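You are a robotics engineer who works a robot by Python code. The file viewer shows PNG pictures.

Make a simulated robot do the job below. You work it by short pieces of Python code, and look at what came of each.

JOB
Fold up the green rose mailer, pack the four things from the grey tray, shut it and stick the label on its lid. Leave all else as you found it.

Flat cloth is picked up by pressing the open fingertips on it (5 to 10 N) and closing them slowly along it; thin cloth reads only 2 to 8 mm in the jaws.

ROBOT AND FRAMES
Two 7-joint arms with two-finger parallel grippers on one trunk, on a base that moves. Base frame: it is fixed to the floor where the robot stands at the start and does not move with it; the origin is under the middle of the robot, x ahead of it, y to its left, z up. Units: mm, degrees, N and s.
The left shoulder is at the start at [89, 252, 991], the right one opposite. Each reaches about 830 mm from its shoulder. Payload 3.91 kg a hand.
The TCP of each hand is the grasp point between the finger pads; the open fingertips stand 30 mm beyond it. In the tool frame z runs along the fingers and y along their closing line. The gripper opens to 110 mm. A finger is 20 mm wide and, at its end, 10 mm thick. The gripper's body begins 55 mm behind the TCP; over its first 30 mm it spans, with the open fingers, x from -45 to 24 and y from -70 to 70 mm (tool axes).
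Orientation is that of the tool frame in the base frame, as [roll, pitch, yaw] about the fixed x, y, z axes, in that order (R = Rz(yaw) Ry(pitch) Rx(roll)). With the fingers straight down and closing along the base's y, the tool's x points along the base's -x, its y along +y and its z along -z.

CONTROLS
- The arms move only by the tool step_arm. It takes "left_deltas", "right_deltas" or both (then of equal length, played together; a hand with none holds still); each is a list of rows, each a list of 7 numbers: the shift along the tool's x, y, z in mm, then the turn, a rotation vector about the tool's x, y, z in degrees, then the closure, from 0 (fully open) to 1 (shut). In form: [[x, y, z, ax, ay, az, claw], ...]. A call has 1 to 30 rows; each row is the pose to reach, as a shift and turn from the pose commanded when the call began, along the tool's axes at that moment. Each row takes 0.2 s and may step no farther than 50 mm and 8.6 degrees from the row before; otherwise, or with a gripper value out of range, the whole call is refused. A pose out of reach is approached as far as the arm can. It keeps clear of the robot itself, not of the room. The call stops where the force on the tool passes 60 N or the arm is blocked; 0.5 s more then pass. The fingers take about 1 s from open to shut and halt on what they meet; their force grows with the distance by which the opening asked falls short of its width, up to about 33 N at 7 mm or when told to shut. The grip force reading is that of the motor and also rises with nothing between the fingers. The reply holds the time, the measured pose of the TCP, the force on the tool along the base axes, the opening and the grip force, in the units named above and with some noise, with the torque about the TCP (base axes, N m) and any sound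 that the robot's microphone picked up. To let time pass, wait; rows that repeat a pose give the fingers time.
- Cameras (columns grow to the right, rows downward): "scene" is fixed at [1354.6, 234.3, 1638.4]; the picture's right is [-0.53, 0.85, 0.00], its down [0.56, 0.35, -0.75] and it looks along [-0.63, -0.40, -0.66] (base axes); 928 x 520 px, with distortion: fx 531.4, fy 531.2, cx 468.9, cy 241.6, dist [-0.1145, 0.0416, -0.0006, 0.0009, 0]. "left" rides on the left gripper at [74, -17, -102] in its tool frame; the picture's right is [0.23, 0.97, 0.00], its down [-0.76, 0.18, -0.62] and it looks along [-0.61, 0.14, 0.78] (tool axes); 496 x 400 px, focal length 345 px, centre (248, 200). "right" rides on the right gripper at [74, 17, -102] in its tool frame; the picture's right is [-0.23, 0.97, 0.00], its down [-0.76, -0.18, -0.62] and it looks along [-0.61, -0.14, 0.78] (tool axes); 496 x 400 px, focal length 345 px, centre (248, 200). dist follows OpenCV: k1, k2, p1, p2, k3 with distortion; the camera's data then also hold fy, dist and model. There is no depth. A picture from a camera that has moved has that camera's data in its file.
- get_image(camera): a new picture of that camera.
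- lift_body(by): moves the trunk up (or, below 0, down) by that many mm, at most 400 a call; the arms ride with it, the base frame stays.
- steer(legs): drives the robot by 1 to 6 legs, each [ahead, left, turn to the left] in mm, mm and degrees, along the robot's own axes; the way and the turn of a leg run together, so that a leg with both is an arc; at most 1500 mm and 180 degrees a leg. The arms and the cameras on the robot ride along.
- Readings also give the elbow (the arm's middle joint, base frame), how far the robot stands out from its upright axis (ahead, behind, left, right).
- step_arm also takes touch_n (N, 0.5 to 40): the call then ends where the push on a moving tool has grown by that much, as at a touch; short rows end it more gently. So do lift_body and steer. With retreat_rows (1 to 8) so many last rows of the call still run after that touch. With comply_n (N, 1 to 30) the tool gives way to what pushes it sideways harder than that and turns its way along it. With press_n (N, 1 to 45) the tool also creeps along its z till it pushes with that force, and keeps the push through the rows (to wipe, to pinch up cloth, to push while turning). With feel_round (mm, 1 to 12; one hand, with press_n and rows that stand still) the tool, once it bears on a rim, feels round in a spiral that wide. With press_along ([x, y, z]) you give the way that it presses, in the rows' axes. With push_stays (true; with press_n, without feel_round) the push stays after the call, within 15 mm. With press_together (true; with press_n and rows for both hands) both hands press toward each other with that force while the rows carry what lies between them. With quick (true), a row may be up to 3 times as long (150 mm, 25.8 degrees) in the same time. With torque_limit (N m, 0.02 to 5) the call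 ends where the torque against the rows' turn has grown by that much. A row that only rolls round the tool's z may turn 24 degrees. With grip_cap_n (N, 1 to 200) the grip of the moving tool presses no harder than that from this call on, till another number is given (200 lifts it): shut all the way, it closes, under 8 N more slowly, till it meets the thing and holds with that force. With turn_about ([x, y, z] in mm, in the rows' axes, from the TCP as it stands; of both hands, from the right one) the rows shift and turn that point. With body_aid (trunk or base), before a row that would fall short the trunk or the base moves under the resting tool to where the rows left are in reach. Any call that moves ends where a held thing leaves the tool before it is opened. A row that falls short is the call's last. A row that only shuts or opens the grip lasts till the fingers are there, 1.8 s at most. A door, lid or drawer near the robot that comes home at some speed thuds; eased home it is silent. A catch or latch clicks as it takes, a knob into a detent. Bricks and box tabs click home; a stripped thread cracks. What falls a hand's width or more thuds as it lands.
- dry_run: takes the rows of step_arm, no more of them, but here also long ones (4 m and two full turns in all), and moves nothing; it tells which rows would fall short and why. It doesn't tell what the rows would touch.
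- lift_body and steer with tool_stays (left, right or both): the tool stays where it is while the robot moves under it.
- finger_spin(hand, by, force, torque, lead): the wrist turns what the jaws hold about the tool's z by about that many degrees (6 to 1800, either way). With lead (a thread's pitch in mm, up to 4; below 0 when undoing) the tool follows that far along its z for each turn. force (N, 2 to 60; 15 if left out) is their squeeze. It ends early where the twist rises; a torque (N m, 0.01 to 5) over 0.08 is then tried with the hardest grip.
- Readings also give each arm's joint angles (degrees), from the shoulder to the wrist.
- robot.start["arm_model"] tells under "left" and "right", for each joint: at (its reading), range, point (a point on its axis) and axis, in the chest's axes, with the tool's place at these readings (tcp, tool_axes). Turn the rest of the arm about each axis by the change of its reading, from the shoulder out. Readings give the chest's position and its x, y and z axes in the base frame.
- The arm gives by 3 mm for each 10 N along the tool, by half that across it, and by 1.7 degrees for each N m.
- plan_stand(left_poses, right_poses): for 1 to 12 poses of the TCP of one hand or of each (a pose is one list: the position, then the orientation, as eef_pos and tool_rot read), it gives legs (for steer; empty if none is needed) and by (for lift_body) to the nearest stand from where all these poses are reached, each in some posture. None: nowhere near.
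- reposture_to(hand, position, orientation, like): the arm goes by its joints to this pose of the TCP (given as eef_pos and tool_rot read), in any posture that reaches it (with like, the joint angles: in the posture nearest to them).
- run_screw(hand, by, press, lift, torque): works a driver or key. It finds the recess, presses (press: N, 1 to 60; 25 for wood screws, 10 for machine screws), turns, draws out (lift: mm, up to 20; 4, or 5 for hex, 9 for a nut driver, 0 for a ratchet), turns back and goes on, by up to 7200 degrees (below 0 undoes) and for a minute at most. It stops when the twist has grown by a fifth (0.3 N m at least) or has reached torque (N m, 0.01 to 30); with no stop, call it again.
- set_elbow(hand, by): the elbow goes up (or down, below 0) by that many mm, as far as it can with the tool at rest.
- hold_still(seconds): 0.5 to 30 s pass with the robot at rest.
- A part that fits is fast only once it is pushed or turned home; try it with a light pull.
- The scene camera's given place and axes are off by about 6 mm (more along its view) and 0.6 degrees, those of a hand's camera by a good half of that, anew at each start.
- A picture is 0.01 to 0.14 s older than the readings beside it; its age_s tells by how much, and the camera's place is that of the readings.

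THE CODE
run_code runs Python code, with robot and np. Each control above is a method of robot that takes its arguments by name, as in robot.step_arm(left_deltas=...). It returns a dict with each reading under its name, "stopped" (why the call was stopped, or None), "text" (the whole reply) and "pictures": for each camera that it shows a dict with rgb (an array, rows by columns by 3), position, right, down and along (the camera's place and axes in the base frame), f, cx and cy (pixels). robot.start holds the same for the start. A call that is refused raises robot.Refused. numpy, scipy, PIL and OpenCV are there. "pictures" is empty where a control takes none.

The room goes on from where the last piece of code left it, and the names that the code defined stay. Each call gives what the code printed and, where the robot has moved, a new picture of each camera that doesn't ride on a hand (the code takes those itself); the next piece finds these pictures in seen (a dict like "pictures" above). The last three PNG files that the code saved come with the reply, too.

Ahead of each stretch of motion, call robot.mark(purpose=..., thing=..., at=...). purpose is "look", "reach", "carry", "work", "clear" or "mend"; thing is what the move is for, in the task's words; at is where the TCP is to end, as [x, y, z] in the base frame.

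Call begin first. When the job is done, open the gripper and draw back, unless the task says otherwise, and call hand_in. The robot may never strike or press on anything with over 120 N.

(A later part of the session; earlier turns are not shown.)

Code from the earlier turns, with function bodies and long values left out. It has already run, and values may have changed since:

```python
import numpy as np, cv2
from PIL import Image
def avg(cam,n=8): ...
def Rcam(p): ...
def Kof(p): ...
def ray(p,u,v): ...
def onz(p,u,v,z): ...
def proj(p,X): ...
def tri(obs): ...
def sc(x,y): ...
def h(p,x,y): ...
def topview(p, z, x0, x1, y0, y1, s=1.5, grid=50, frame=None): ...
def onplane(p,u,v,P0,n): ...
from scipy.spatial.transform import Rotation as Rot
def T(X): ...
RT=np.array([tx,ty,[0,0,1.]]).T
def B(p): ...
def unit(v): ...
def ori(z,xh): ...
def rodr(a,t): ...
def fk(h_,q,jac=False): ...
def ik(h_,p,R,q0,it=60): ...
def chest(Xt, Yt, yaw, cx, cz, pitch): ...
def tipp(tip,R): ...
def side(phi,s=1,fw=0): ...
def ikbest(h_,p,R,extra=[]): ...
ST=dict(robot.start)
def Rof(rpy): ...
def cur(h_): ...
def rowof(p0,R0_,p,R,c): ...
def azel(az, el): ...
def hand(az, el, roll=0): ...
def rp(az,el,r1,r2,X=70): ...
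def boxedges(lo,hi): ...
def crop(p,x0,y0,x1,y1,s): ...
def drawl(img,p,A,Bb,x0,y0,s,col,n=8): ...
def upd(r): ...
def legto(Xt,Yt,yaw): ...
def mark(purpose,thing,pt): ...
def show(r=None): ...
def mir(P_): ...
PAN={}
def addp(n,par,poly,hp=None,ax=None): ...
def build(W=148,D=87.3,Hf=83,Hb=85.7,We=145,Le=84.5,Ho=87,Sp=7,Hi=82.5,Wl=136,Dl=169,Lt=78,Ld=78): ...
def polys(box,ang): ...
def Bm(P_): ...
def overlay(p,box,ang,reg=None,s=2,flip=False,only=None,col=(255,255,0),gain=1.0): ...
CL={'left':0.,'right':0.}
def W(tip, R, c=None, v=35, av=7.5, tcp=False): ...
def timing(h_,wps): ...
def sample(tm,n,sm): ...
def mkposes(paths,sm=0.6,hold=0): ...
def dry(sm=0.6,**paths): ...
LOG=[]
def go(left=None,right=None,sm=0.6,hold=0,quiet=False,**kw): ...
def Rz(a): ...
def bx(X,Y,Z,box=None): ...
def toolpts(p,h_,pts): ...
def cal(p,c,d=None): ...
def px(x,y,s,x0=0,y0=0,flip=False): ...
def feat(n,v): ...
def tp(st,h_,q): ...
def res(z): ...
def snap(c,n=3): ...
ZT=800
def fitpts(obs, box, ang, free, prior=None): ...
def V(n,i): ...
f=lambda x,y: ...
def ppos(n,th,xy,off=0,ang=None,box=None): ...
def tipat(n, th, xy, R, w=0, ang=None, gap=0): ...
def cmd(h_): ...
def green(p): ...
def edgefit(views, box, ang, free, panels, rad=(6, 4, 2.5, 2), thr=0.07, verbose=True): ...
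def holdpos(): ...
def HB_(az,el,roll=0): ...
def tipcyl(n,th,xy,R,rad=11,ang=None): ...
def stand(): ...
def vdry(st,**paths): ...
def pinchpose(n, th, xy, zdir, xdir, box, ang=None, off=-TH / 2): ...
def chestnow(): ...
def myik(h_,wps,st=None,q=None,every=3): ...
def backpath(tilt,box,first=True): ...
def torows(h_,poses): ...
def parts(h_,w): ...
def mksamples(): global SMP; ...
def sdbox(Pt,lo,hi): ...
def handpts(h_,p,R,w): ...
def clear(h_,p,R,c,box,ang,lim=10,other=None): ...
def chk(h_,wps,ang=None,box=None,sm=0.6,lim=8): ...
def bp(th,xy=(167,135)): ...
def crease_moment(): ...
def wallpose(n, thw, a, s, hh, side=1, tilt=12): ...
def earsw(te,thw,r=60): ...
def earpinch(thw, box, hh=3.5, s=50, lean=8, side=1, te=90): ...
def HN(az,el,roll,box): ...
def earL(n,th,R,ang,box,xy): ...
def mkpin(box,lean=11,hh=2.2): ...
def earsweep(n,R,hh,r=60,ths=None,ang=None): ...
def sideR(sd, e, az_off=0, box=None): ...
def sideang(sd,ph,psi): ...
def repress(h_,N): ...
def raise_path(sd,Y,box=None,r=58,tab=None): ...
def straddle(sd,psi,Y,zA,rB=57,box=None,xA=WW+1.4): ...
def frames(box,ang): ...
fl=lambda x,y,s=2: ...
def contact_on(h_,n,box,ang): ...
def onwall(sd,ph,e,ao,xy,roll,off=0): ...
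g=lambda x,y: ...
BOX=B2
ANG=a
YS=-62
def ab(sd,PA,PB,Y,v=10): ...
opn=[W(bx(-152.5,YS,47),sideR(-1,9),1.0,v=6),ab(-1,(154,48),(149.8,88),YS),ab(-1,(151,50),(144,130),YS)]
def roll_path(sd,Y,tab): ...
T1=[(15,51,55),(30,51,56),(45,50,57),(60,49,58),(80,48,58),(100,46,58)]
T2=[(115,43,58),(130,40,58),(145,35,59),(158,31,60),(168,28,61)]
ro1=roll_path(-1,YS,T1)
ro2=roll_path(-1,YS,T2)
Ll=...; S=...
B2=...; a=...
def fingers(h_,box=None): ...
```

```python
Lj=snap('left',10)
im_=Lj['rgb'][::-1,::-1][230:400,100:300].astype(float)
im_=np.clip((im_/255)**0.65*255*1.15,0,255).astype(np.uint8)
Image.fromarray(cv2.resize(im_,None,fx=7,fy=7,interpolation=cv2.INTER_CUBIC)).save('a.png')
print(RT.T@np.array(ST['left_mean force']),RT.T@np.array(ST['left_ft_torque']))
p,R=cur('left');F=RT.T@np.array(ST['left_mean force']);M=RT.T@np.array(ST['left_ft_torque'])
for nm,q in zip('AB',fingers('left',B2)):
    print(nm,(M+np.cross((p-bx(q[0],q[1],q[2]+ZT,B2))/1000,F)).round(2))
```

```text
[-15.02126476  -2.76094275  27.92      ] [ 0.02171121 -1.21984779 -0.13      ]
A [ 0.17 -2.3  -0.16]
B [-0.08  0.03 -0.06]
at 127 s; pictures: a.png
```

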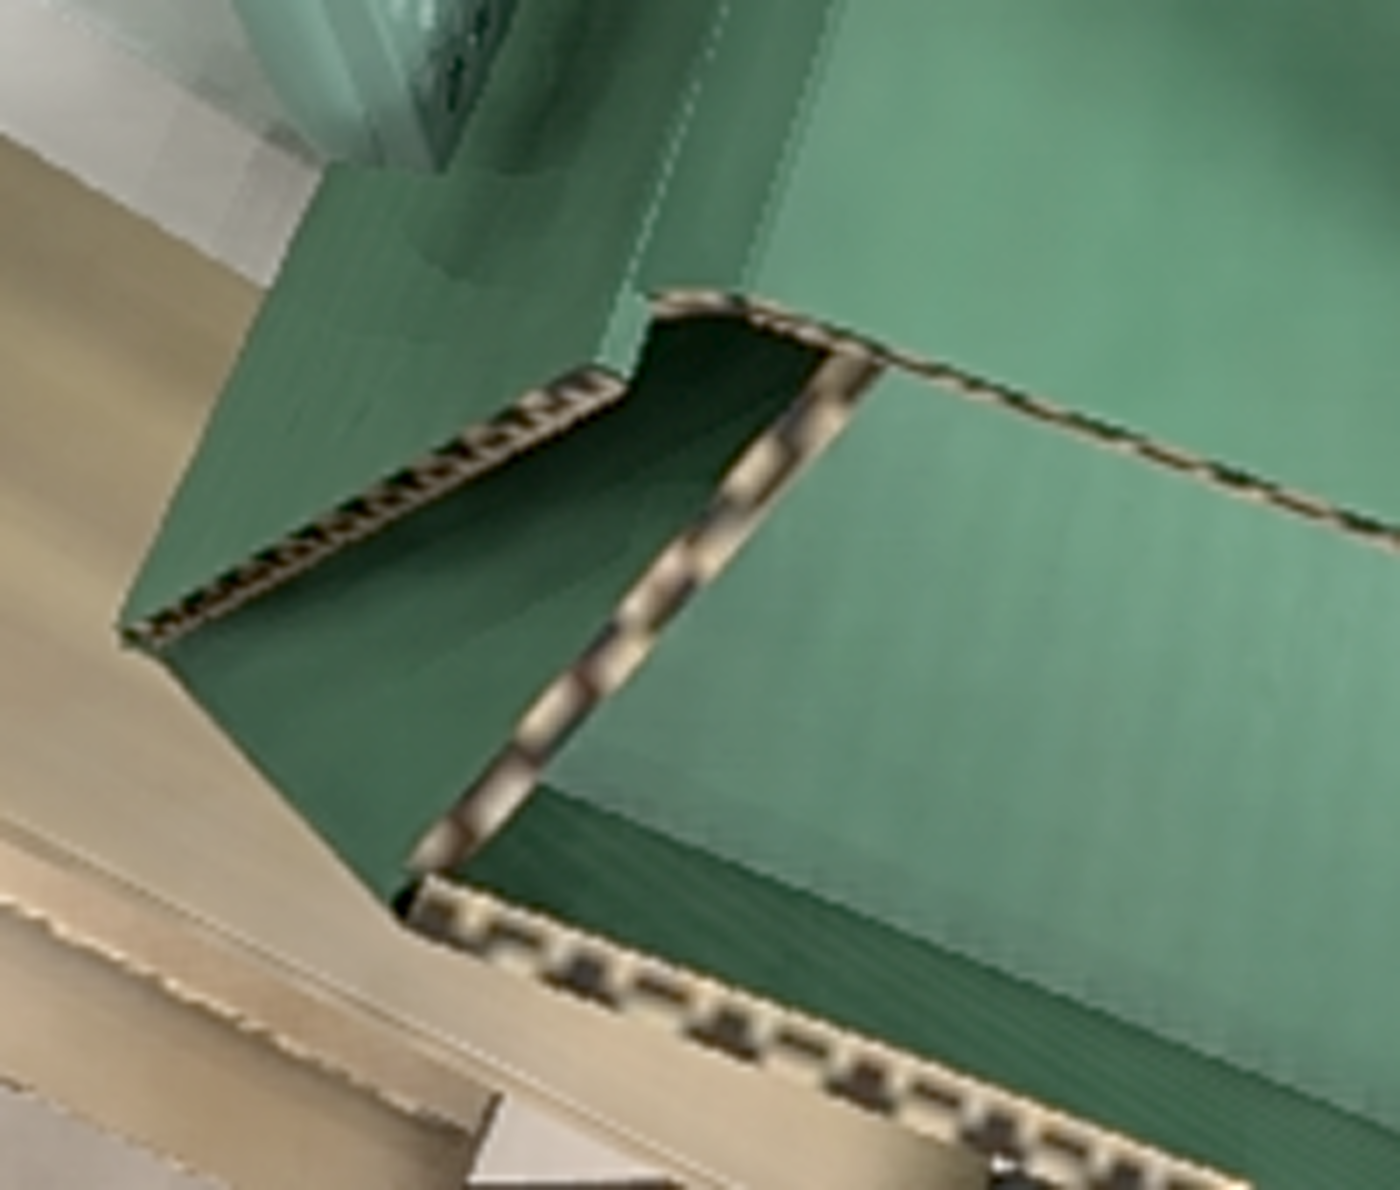

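```python
FRM={}
_cur=cur
def start(h_): return FRM[h_] if h_ in FRM else cur(h_)
def timing(h_,wps):
    p,R=start(h_);c=CL[h_];ts=[0];ps=[p];Rs=[R];cs=[c]
    for w in wps:
        c2=c if w['c'] is None else w['c']
        dt=max(np.linalg.norm(w['p']-p)/w['v'],np.degrees(Rot.from_matrix(R.T@w['R']).magnitude())/w['av'],abs(c2-c)*w.get('cv',4.5),w.get('t',0),1e-3)
        p,R,c=w['p'],w['R'],c2;ts.append(ts[-1]+dt);ps.append(p);Rs.append(R);cs.append(c)
    return np.array(ts),np.array(ps),Rs,np.array(cs)
def torows(h_,poses):
    p0,R0_=start(h_);rows=[];last=np.zeros(3)
    for p,R,c in poses:
        r=rowof(p0,R0_,p,R,c);v=np.array(r[3:6]);n=np.linalg.norm(v)
        if n>90:
            v2=v*(n-360)/n
            if np.linalg.norm(v2-last)<np.linalg.norm(v-last): v=v2
        last=v;rows.append([float(x) for x in r[:3]+list(v)+r[6:]])
    return rows
LAST={}
def go(left=None,right=None,sm=0.6,hold=0,quiet=False,cont=False,**kw):
    # cont: start from the last planned pose (for use under load) instead of the measured one
    paths={h_:w for h_,w in(('left',left),('right',right)) if w};FRM.clear()
    if cont: FRM.update({h_:LAST[h_] for h_ in paths if h_ in LAST})
    po=mkposes(paths,sm,hold);n=len(next(iter(po.values())));k=int(np.ceil(n/30));cuts=np.linspace(0,n,k+1).round().astype(int)
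    try:
      for a,b in zip(cuts[:-1],cuts[1:]):
        r=upd(robot.step_arm(**{h_+'_deltas':torows(h_,po[h_][a:b]) for h_ in po},**kw))
        for h_ in po:
            CL[h_]=po[h_][b-1][2];LAST[h_]=FRM[h_]=po[h_][b-1][:2]
            if r['stopped'] or 'press_n' in kw: LAST[h_]=FRM[h_]=cmd(h_)
        LOG.append(r['text'])
        if r['stopped']: break
    finally: FRM.clear()
    if not quiet: show(r)
    return r
LAST['left']=(ro1[-1][1]['p'],ro1[-1][1]['R'])
BOX=[-174.8,60.3,5.0,801.35];ANG=dict(a,earLF=90)
def ab3(sd,PA,PB,v=7,av=5):
    PA,PB=np.array(PA,float),np.array(PB,float);d=PB-PA;w=np.linalg.norm(d);u=d/w
    x=unit(np.cross(u,[0,0,1]));x=x if x[1]<0 else -x
    y=u*sd;zz=np.cross(x,y);R_=np.array([x,y,zz]).T
    assert zz[2]<0.05
    m=(PA+PB)/2;return dict(W(bx(*m),Rz(BOX[2])@R_,float(np.clip(1-w/110,0,1)),v=v,av=av),cv=20)
s0=[ab3(-1,(-151,-59,52),(-88.5,-59,100)),ab3(-1,(-151,-59,55),(-93,-59,113.5))]
s1=[ab3(-1,(-153.3,-74,56),(-93,-42,113.5))]
print((s0[0]['R'].T@ro1[-1][1]['R']).round(2))
for w in s0+s1: print(w['c'],clear('left',w['p'],w['R'],w['c'],BOX,dict(ANG,spL=19,inL=53),lim=10))
mark('mend','left inner wall of the mailer',s1[-1]['p'])
r=go(left=s0,sm=0.3,hold=2,cont=True);print(fingers('left'))
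```

```text
[[ 1.   -0.    0.  ]
 [ 0.    0.99  0.12]
 [-0.   -0.12  0.99]]
0.2835896415790091 {'fing:earLF': 6, 'fing:outL': 4, 'fing:inL': -4}
0.25110273906361724 {'fing:earLF': 6, 'fing:outL': 5, 'fing:inL': 2}
0.18859676694533045 {'fing:earLF': 4, 'fing:outL': 2, 'fing:inL': 3}
left tcp [-310.4  -11.   906.8] tip [-289.2   -9.1   85.7] z [ 0.71  0.06 -0.7 ] F [-2.7  0.6  0.4] w 83.4 g 2.4 q [  92   43  -35  112  -80   86 -118]
right tcp [-35.5 106.3 834.1] tip [-36.  111.6   4.6] z [-0.01  0.18 -0.98] F [ 2.8  2.1 30. ] w 2.3 g 33.3 q [ 140   27 -104   88  -86   77 -122]
t 128.8 ['left_mean force: [2.25, 0.39, 1.04]', 'right_mean force: [-2.5, -3.2, 30.21]', 'right_still pressing with: 30', "left joints allow a turn about the tool's z of: [50.0, -290.0]"]
[array([-149.3,  -59.2,   56.1]), array([-90.7, -59.2, 115.3])]
at 129 s; pictures: scene
```

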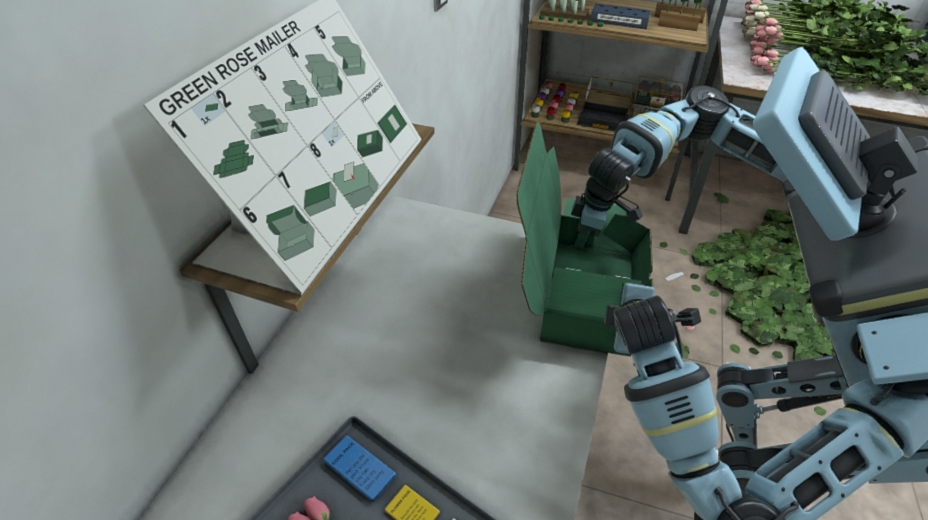

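```python
s1=[ab3(-1,(-153,-73,57),(-91.5,-44,112))]
r=go(left=s1,sm=0.2,hold=2);print(fingers('left'))
S=snap('scene');Ll=snap('left',5)
a=dict(ANG,spL=19,inL=53,earLF=95)
Image.fromarray(overlay(S,BOX,a,(500,220,700,400),6,gain=1.6)).save('a.png')
Image.fromarray(overlay(Ll,BOX,a,s=2.5,flip=True,gain=1.5)).save('b.png')
```

```text
left tcp [-308.4  -18.   907.7] tip [-292.    -8.5   84.4] z [ 0.55  0.32 -0.78] F [-3.8 -1.6  4.3] w 88.1 g 1.8 q [ 95  46 -39 124 -97  86 -86]
right tcp [-35.5 106.3 834.1] tip [-36.  111.6   4.6] z [-0.02  0.18 -0.98] F [ 3.1  3.3 29.2] w 2.3 g 32.4 q [ 140   27 -104   88  -86   77 -122]
t 130.6 ['left_mean force: [2.82, 2.74, 3.81]', 'right_mean force: [-2.69, -3.85, 29.85]', 'right_still pressing with: 30', "left joints allow a turn about the tool's z of: [80.0, -260.0]"]
[array([-153.8,  -72.7,   56.6]), array([-91.8, -44. , 112.2])]
at 131 s; pictures: scene, a.png, b.png
```

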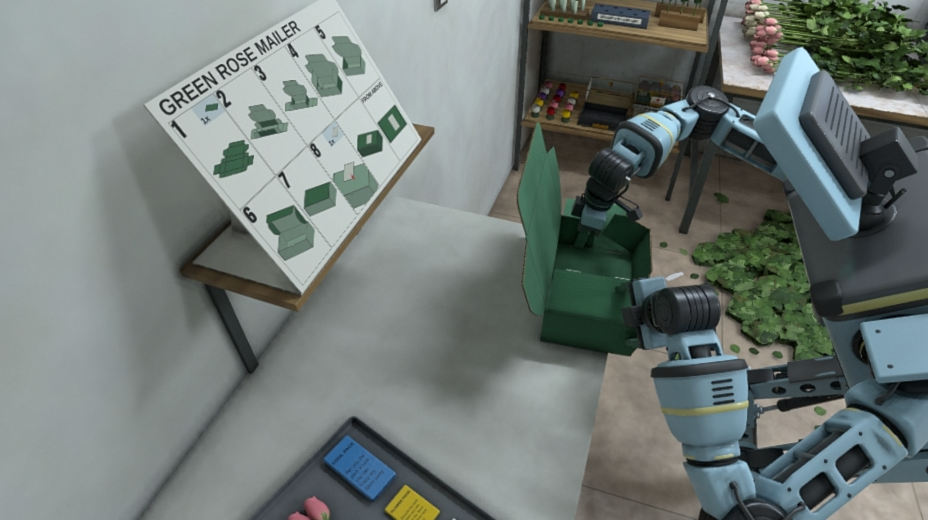

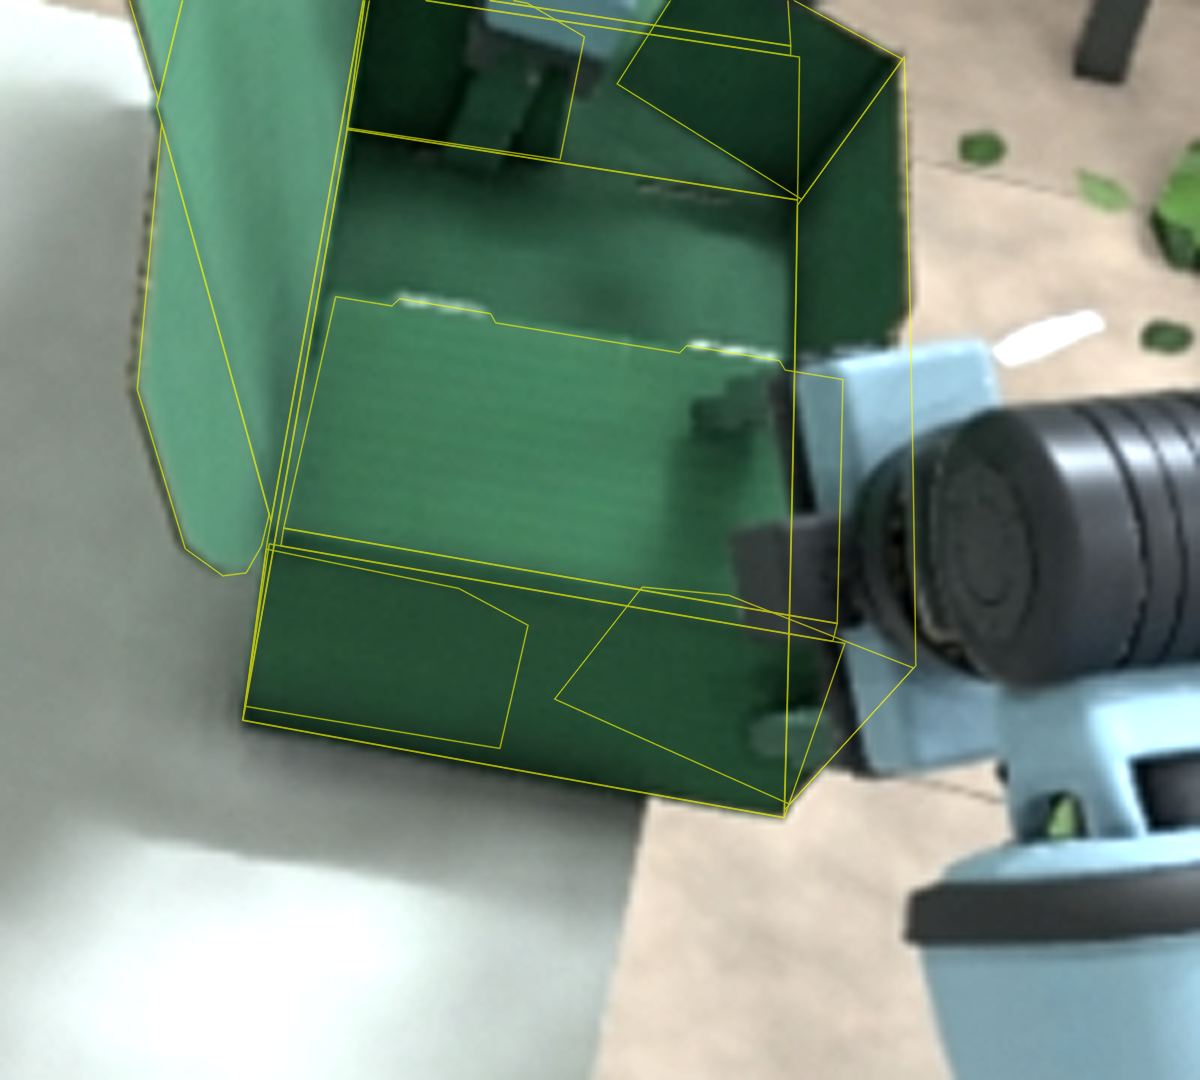

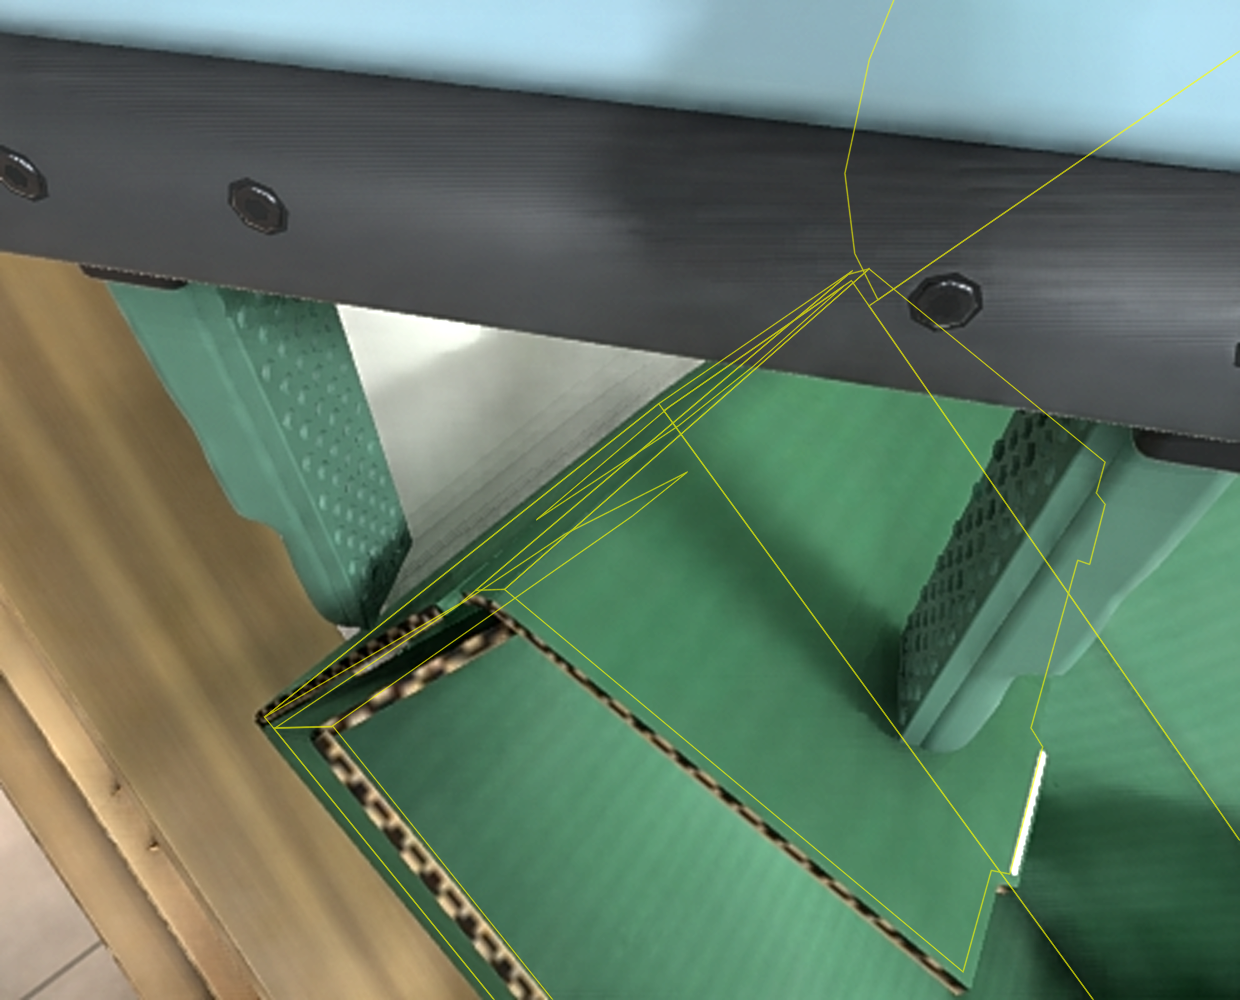

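```python
PBk=(-91.8,-44.5,112)
s2=[ab3(-1,(-159,-83,59),PBk),ab3(-1,(-160,-98,62),PBk),ab3(-1,(-157,-110,64),PBk),ab3(-1,(-151,-113.5,64),PBk)]
a=dict(ANG,spL=19,inL=55,earLF=100,front=72.5)
for w in s2: print(round(110*(1-w['c'])),clear('left',w['p'],w['R'],w['c'],BOX,a,lim=10))
s3=[ab3(-1,(-148,-105,63),PBk),ab3(-1,(-148.3,-96,62),(-91,-45,108)),ab3(-1,(-148.6,-89.5,60),(-90,-45,102))]
if dry(left=s2+s3):
    mark('work','front left corner of the mailer',s3[-1]['p'])
    r=go(left=s2,sm=0.3,hold=2,cont=True);print(fingers('left'))
    S=snap('scene');Ll=snap('left',5)
    Image.fromarray(overlay(S,BOX,a,(500,220,700,400),6,gain=1.6)).save('a.png')
    Image.fromarray(overlay(Ll,BOX,a,s=2.5,flip=True,gain=1.5)).save('b.png')
```

```text
94 {'fing:outL': 8, 'fing:inL': 3}
100 {'fing:front': 9, 'fing:earLF': 9, 'fing:inL': 3}
104 {'fing:front': 10, 'fing:inL': 3}
103 {'fing:front': 8, 'fing:earLF': 8, 'fing:inL': 3}
dry 9 every row is in reach
left tcp [-295.1  -40.   914.5] tip [-286.9  -28.5   88. ] z [ 0.27  0.38 -0.88] F [0.3 1.9 2.1] w 103.3 g 1.0 q [ 109   42  -51  129 -103   99  -50]
right tcp [-35.5 106.2 834.1] tip [-36.  111.5   4.6] z [-0.02  0.18 -0.98] F [ 2.8  2.3 30. ] w 2.3 g 32.9 q [ 140   27 -104   88  -86   77 -122]
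t 132.7 ['left_mean force: [1.1, -0.14, 2.06]', 'right_mean force: [-2.58, -3.15, 30.34]', 'right_still pressing with: 30', "left joints allow a turn about the tool's z of: [120.0, -220.0]"]
[array([-149.2, -113.2,   63.8]), array([-89.6, -44.1, 112.3])]
at 133 s; pictures: scene, a.png, b.png
```

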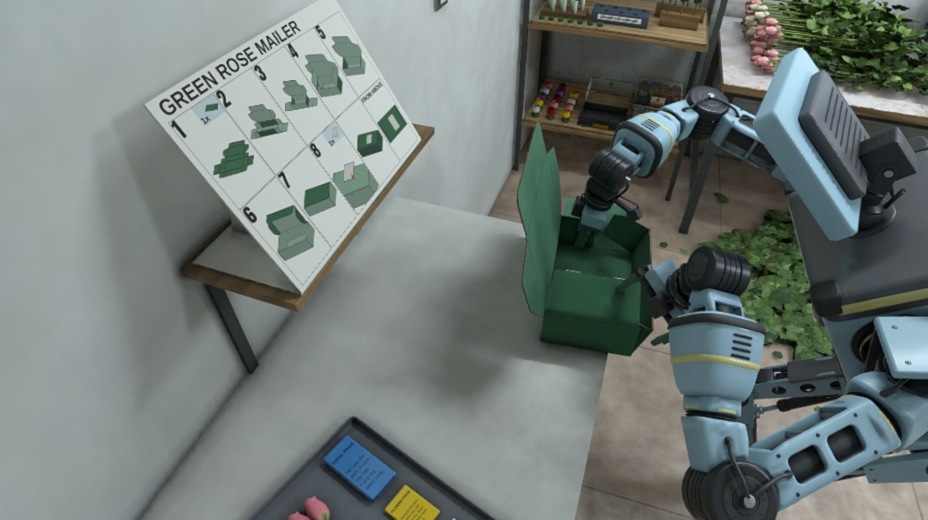

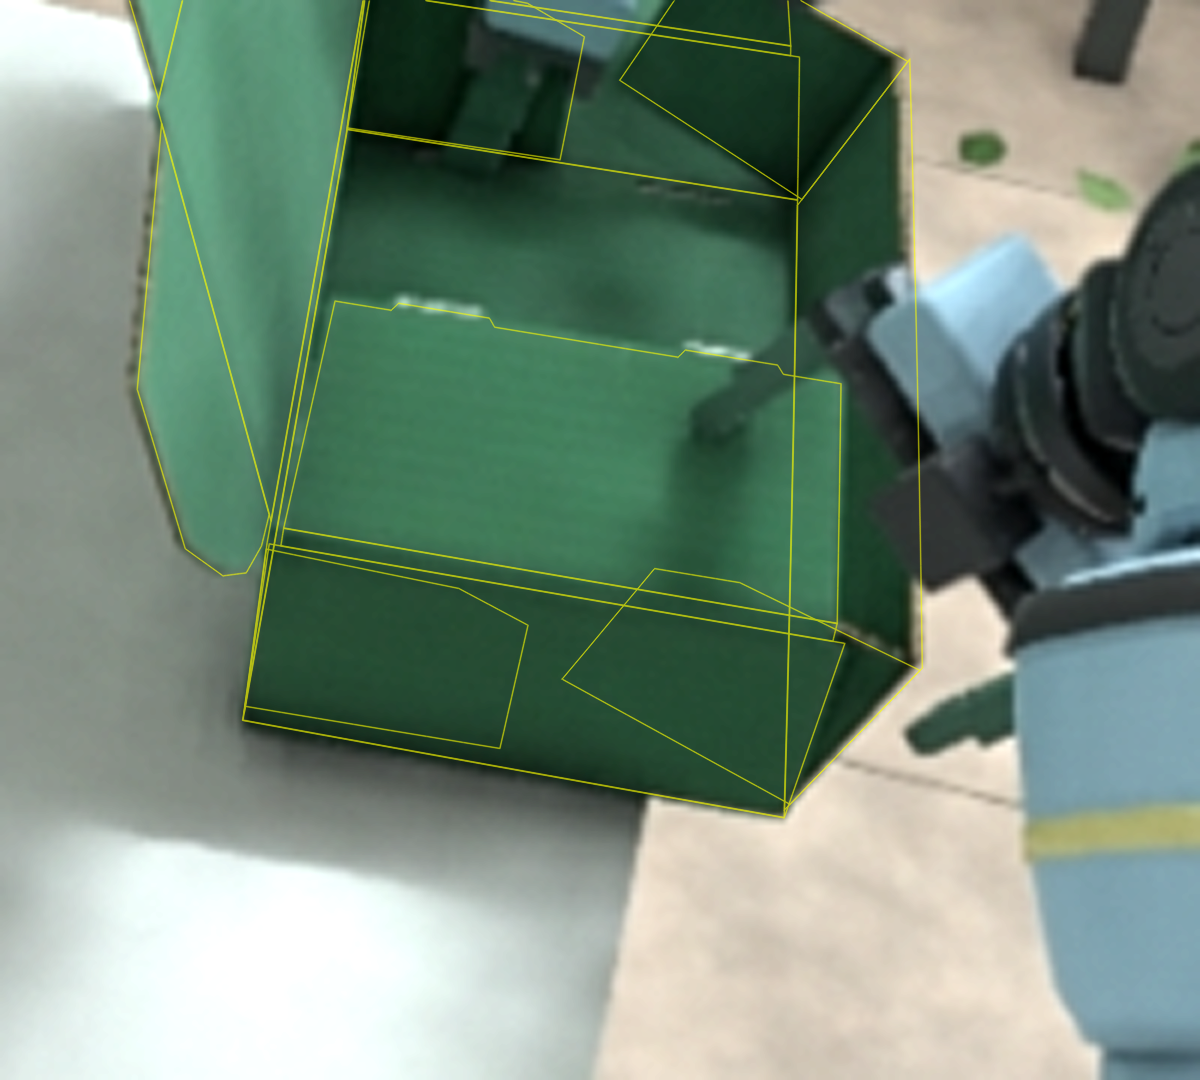

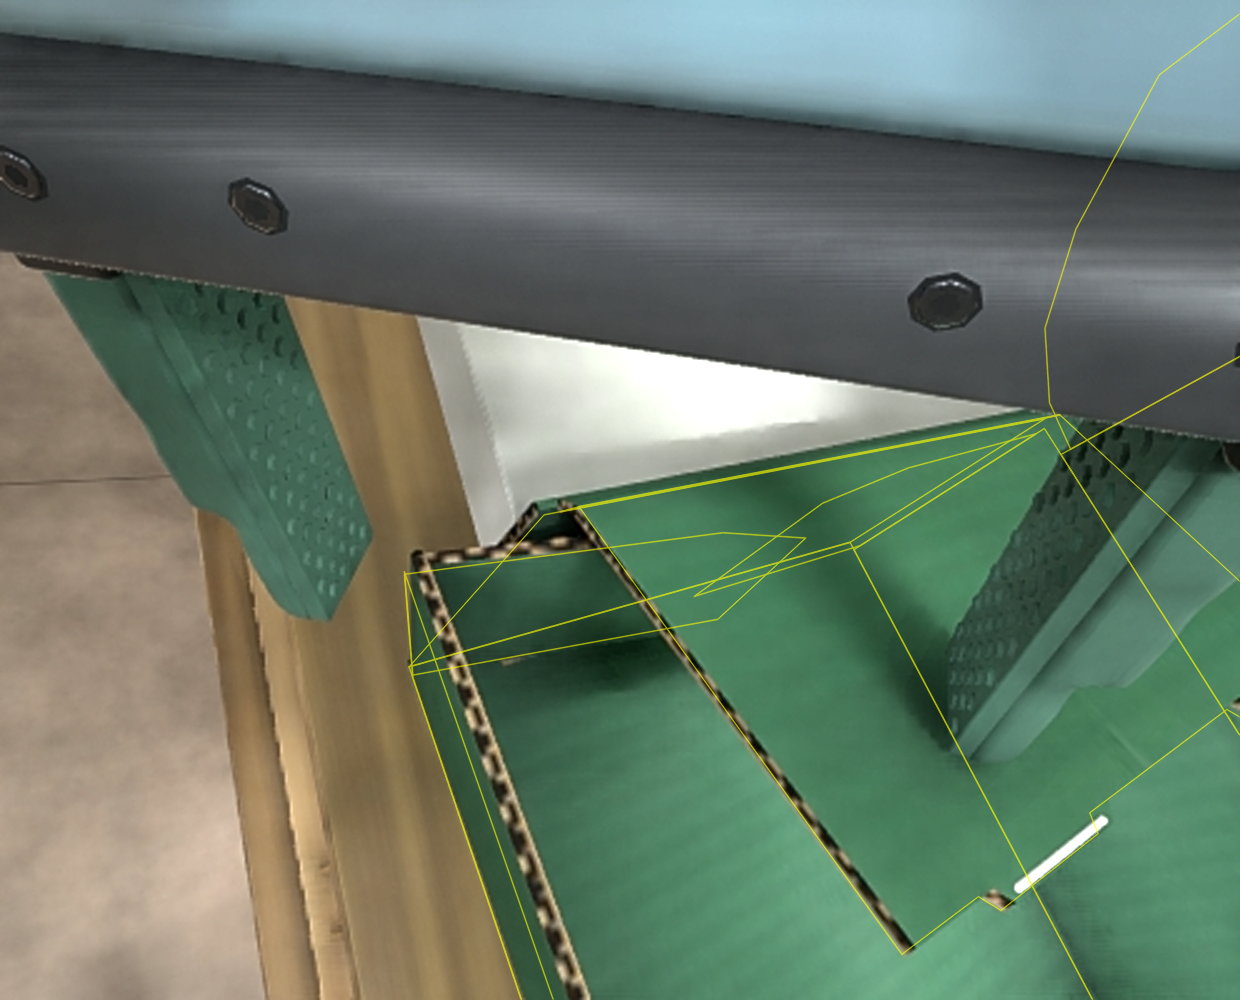

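```python
import inspect
print(BOX, CL)
print(fingers('left'))
print(s3)
```

```text
[-174.8, 60.3, 5.0, 801.35] {'left': 0.06537495917231673, 'right': 1.0}
[array([-149.2, -113.2,   63.8]), array([-89.6, -44.1, 112.3])]
[{'p': array([-297.1310612 ,  -36.69763324,  913.2996354 ]), 'R': array([[ 0.78919344, -0.52815698,  0.31340696],
       [-0.6141447 , -0.67869677,  0.40273687],
       [ 0.        , -0.51031451, -0.85998785]]), 'c': 0.12709802884878907, 'v': 7, 'av': 5, 'cv': 20}, {'p': array([-298.43715514,  -31.58301582,  910.72855668]), 'R': array([[ 0.72742262, -0.58848903,  0.35289798],
       [-0.68618972, -0.62385114,  0.3741035 ],
       [ 0.        , -0.51428631, -0.85761856]]), 'c': 0.18686963423105563, 'v': 7, 'av': 5, 'cv': 20}, {'p': array([-298.79969199,  -27.08384953,  907.05437882]), 'R': array([[ 0.6718824 , -0.643246  ,  0.36716294],
       [-0.74065785, -0.58351595,  0.3330692 ],
       [ 0.        , -0.49572544, -0.86847929]]), 'c': 0.22977893052204257, 'v': 7, 'av': 5, 'cv': 20}]
at 133 s; pictures: none, as the robot has not moved
```

```python
print(ANG)
for n,p in PAN.items(): print(n,p['par'],p.get('hp'),p.get('ax'),np.round(p['poly'][:,:2]).tolist())
from PIL import Image
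pl=snap('left');pr=snap('right');ps=snap('scene')
Image.fromarray(overlay(pl,BOX,ANG,s=2)).save('a.png')
Image.fromarray(overlay(pr,BOX,ANG,s=2,flip=True)).save('b.png')
Image.fromarray(ps['rgb'].astype(np.uint8)).save('c.png')
```

```text
{'front': np.float64(74.01363784661518), 'earRF': 72, 'back': np.float64(89.50131996318837), 'lid': np.float64(-15.885987968642128), 'earRB': 90, 'tuck': np.float64(-0.7831181163494696), 'earLB': np.float64(90.69899541660158), 'earLF': 90, 'roll': 0, 'outL': np.float64(90.56907253103417), 'inL': np.float64(61.06131316621014), 'spL': np.float64(19.024194469140845)}
base None None None [[-148.0, -88.0], [148.0, -88.0], [148.0, 88.0], [-148.0, 88.0]]
front base [  0.  -87.6   0. ] [-1.  0.  0.] [[-145.0, -88.0], [145.0, -88.0], [145.0, -171.0], [-145.0, -171.0]]
back base [ 0.  87.6  0. ] [1. 0. 0.] [[-145.0, 88.0], [145.0, 88.0], [145.0, 173.0], [-145.0, 173.0]]
lid back [  0.  172.6   0. ] [1. 0. 0.] [[-136.0, 173.0], [136.0, 173.0], [136.0, 342.0], [-136.0, 342.0]]
tuck lid [  0.  341.9   0. ] [1. 0. 0.] [[-133.0, 342.0], [133.0, 342.0], [133.0, 402.0], [128.0, 415.0], [115.0, 420.0], [-115.0, 420.0], [-128.0, 415.0], [-133.0, 402.0]]
earRF front [145.4   0.    0. ] [ 0. -1.  0.] [[145.0, -91.0], [228.0, -91.0], [228.0, -154.0], [205.0, -166.0], [145.0, -170.0]]
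earRB back [145.4   0.    0. ] [ 0. -1.  0.] [[145.0, 91.0], [228.0, 91.0], [228.0, 154.0], [205.0, 166.0], [145.0, 170.0]]
outR base [148.5   0.    0. ] [ 0. -1.  0.] [[148.0, -88.0], [236.0, -88.0], [236.0, 88.0], [148.0, 88.0]]
spR outR [235.7   0.    0. ] [ 0. -1.  0.] [[236.0, -84.0], [242.0, -84.0], [242.0, 84.0], [236.0, 84.0]]
inR spR [242.   0.   0.] [ 0. -1.  0.] [[242.0, -84.0], [325.0, -80.0], [325.0, -62.0], [328.0, -60.0], [328.0, -31.0], [325.0, -29.0], [325.0, 29.0], [328.0, 31.0], [328.0, 60.0], [325.0, 62.0], [325.0, 80.0], [242.0, 84.0]]
dustR lid [136.3   0.    0. ] [ 0. -1.  0.] [[136.0, 176.0], [151.0, 178.0], [171.0, 188.0], [191.0, 209.0], [214.0, 246.0], [214.0, 309.0], [136.0, 336.0]]
earLF front [-145.4    0.     0. ] [0. 1. 0.] [[-145.0, -91.0], [-228.0, -91.0], [-228.0, -154.0], [-205.0, -166.0], [-145.0, -170.0]]
earLB back [-145.4    0.     0. ] [0. 1. 0.] [[-145.0, 91.0], [-228.0, 91.0], [-228.0, 154.0], [-205.0, 166.0], [-145.0, 170.0]]
outL base [-148.5    0.     0. ] [0. 1. 0.] [[-148.0, -88.0], [-236.0, -88.0], [-236.0, 88.0], [-148.0, 88.0]]
spL outL [-235.7    0.     0. ] [0. 1. 0.] [[-236.0, -84.0], [-242.0, -84.0], [-242.0, 84.0], [-236.0, 84.0]]
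inL spL [-242.    0.    0.] [0. 1. 0.] [[-242.0, -84.0], [-325.0, -80.0], [-325.0, -62.0], [-328.0, -60.0], [-328.0, -31.0], [-325.0, -29.0], [-325.0, 29.0], [-328.0, 31.0], [-328.0, 60.0], [-325.0, 62.0], [-325.0, 80.0], [-242.0, 84.0]]
dustL lid [-136.3    0.     0. ] [0. 1. 0.] [[-136.0, 176.0], [-151.0, 178.0], [-171.0, 188.0], [-191.0, 209.0], [-214.0, 246.0], [-214.0, 309.0], [-136.0, 336.0]]
at 133 s; pictures: a.png, b.png, c.png
```

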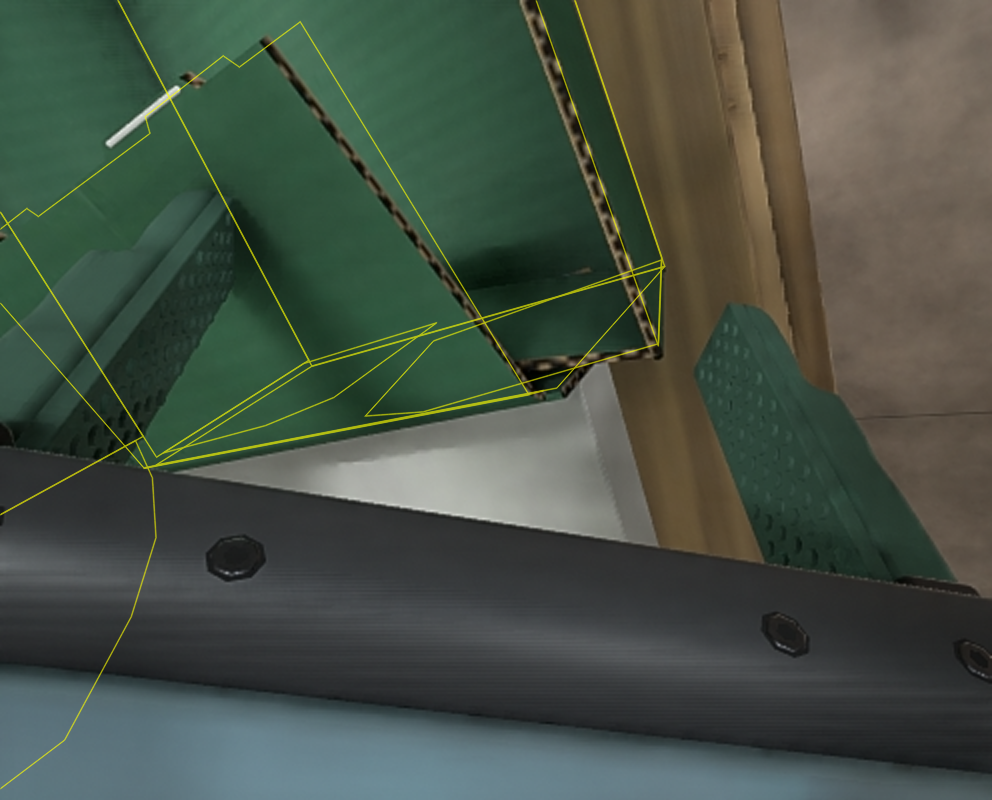

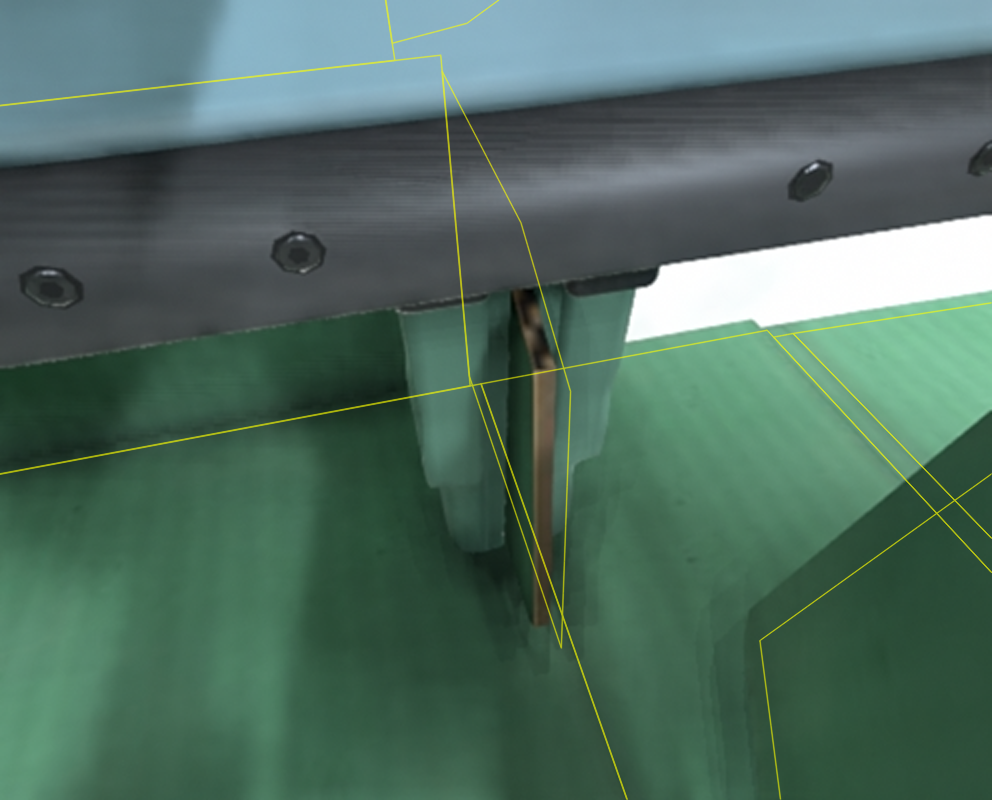

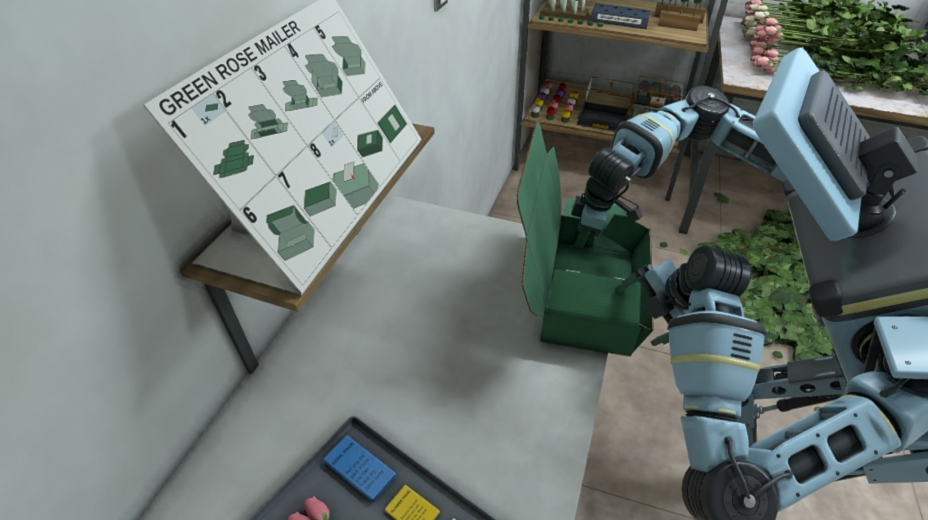

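```python
mark('work','mailer: front wall upright, left inner wall rolled in',s3[-1]['p'])
r=go(left=s3,cont=True,hold=1)
print(fingers('left'))
pl=snap('left')
A2=dict(ANG,front=88,**sideang(-1,90,80))
Image.fromarray(overlay(pl,BOX,A2,s=2)).save('a.png')
```

```text
left tcp [-298.   -27.8  908.1] tip [-286.9  -17.9   82. ] z [ 0.37  0.33 -0.87] F [-0.7 -0.8  1.6] w 85.1 g 0.4 q [ 106   44  -49  126 -100   93  -66]
right tcp [-35.5 106.2 834.1] tip [-36.  111.5   4.6] z [-0.02  0.18 -0.98] F [ 3.1  2.9 30. ] w 2.3 g 32.3 q [ 140   27 -104   88  -86   77 -122]
t 134.1 ['right_still pressing with: 30', "left joints allow a turn about the tool's z of: [100.0, -240.0]"]
[array([-148. ,  -90.4,   61. ]), array([-89. , -45.8, 103.1])]
at 134 s; pictures: scene, a.png
```

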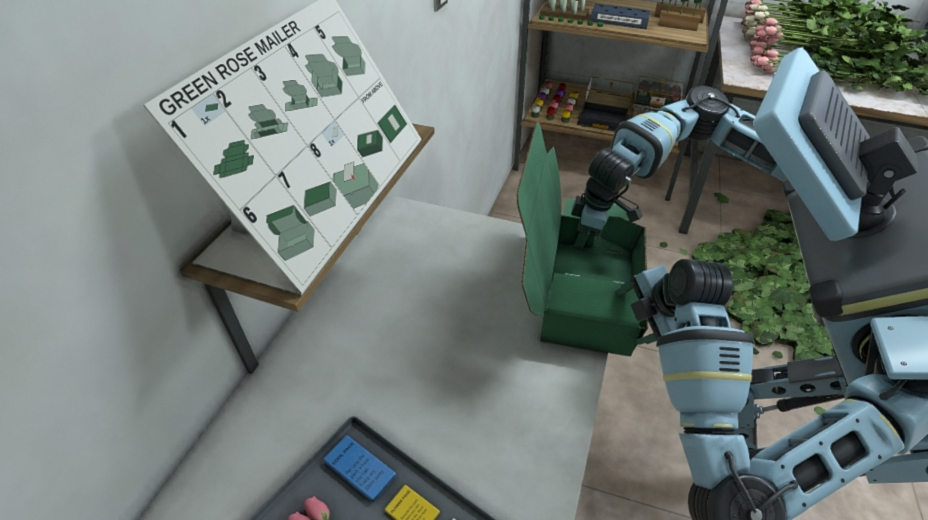

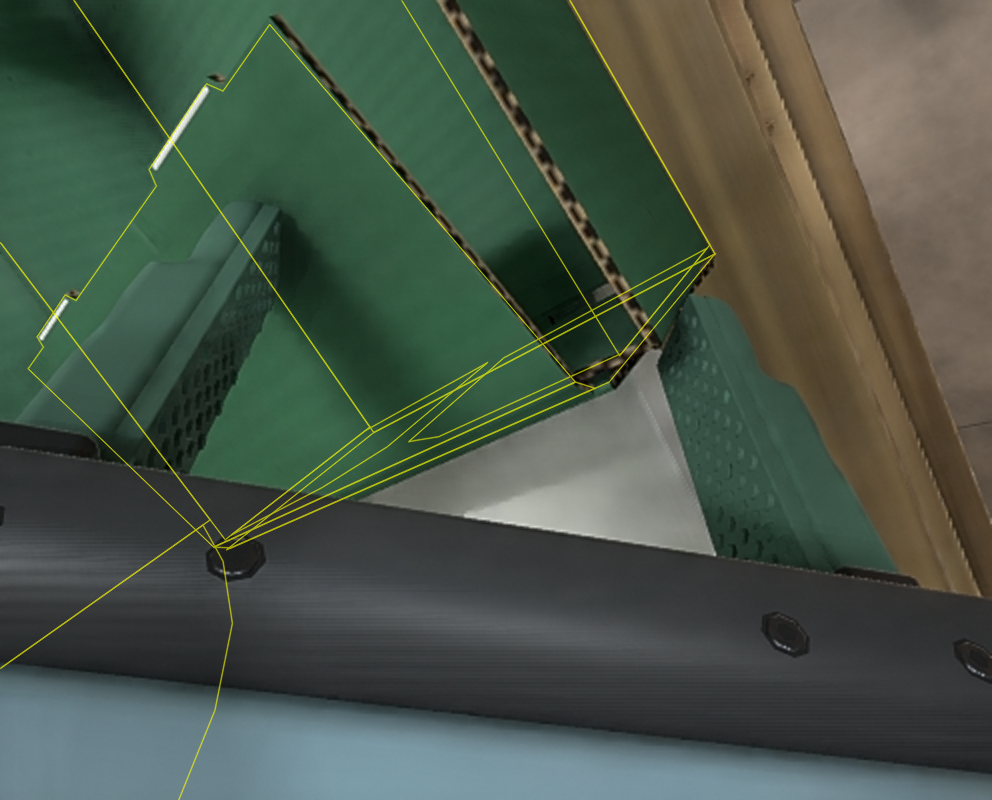

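```python
ims=[]
for fr in (80,83,86):
    A2=dict(ANG,front=fr,**sideang(-1,90,80))
    ims.append(overlay(pl,BOX,A2,reg=(230,80,400,230),s=4,only=['front','earLF','outL','inL','spL'],gain=1.5))
ims.append(overlay(pl,None,A2,reg=(230,80,400,230),s=4,gain=1.5))
Image.fromarray(np.vstack([np.hstack(ims[:2]),np.hstack(ims[2:])])).save('a.png')
```

```text
at 134 s; pictures: a.png
```

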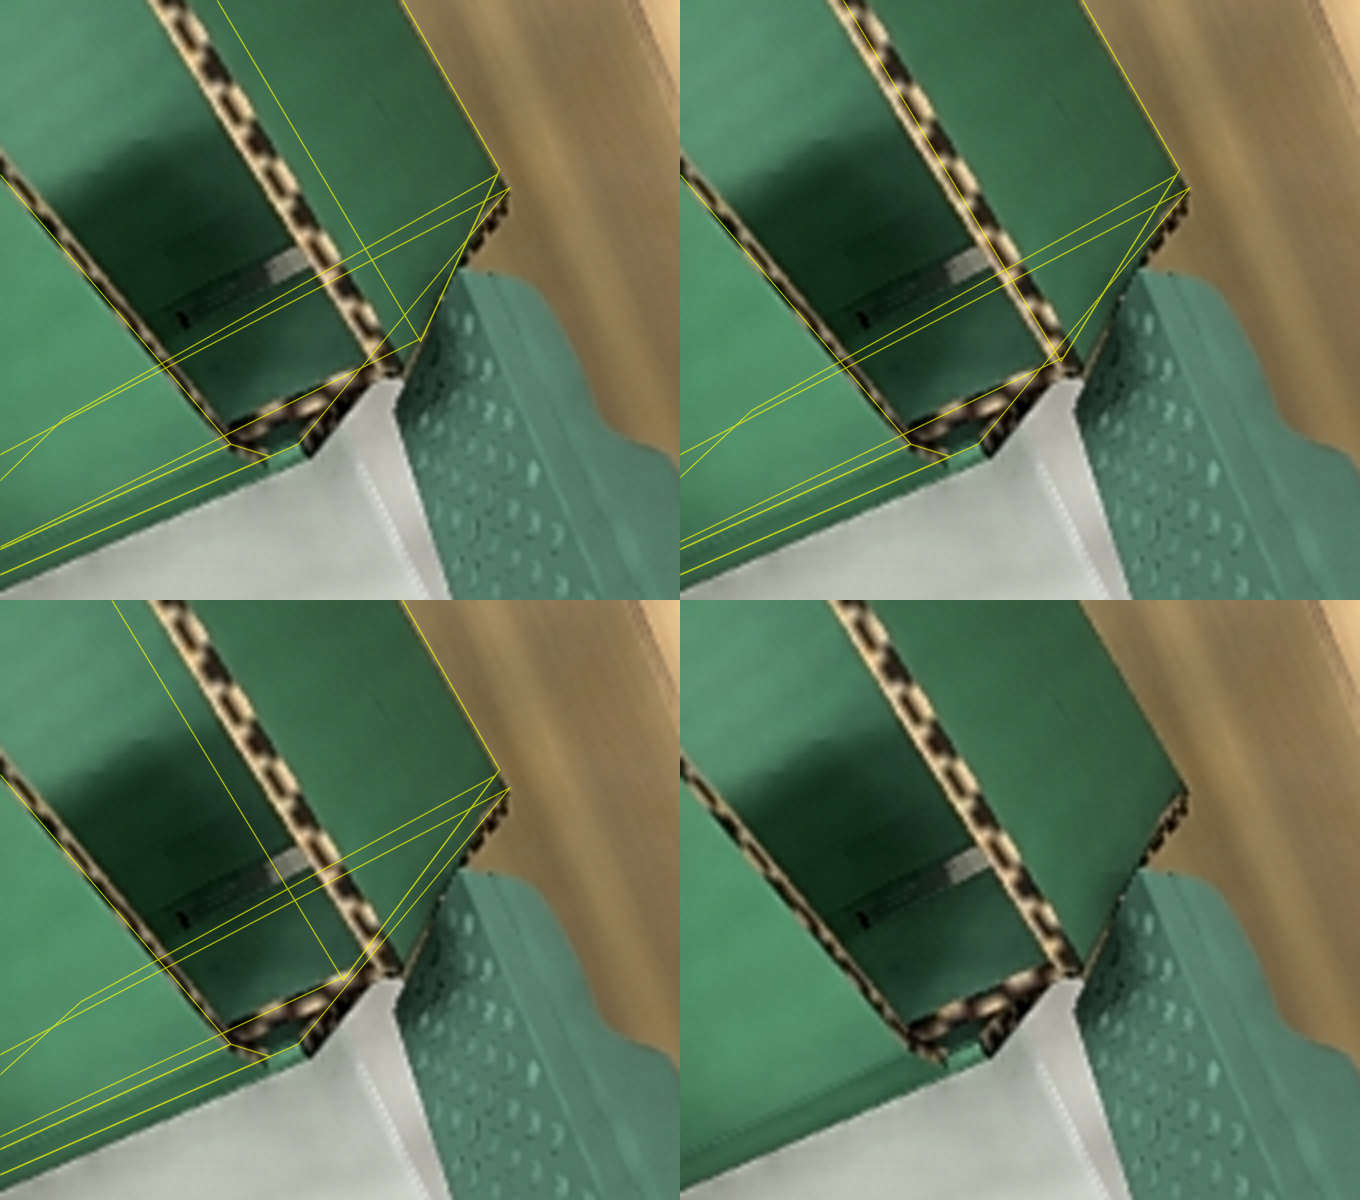

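```python
def drawf(img,p,h_,reg,s,col=(255,0,255),flip=False):
    P,R=cur(h_);w=ST[h_+'_width']
    for sg in(1,-1):
        c=[P+R@[x,sg*w/2,z] for x,z in((-10,-10),(-10,30),(10,30),(10,-10))]
        c=Bm(np.array(c))
        for i in range(3): drawl(img,p,c[i],c[i+1],reg[0],reg[1],s,col)
    return img
A2=dict(ANG,front=82.5,**sideang(-1,90,80))
reg=(260,100,400,230)
im=overlay(pl,BOX,A2,reg=reg,s=7,only=['front','earLF','outL','inL','spL'],gain=1.5)
drawf(im,pl,'left',reg,7)
Image.fromarray(im).save('a.png')
P,R=cur('left');w=ST['left_width']
tob=lambda q:(Rz(-BOX[2])@(q-[BOX[0],BOX[1],ZT])).round(1)
for x in(-10,0,10): print(tob(P+R@[x,w/2,30]),tob(P+R@[x,w/2,10]))
print(tob(T(pl['position'])))
```

```text
[-154.   -82.4   61. ] [-161.9  -88.4   78.3]
[-148.   -90.4   61. ] [-155.9  -96.4   78.3]
[-142.   -98.4   61. ] [-149.9 -104.3   78.3]
[-118.  -159.9  204.9]
at 134 s; pictures: a.png
```

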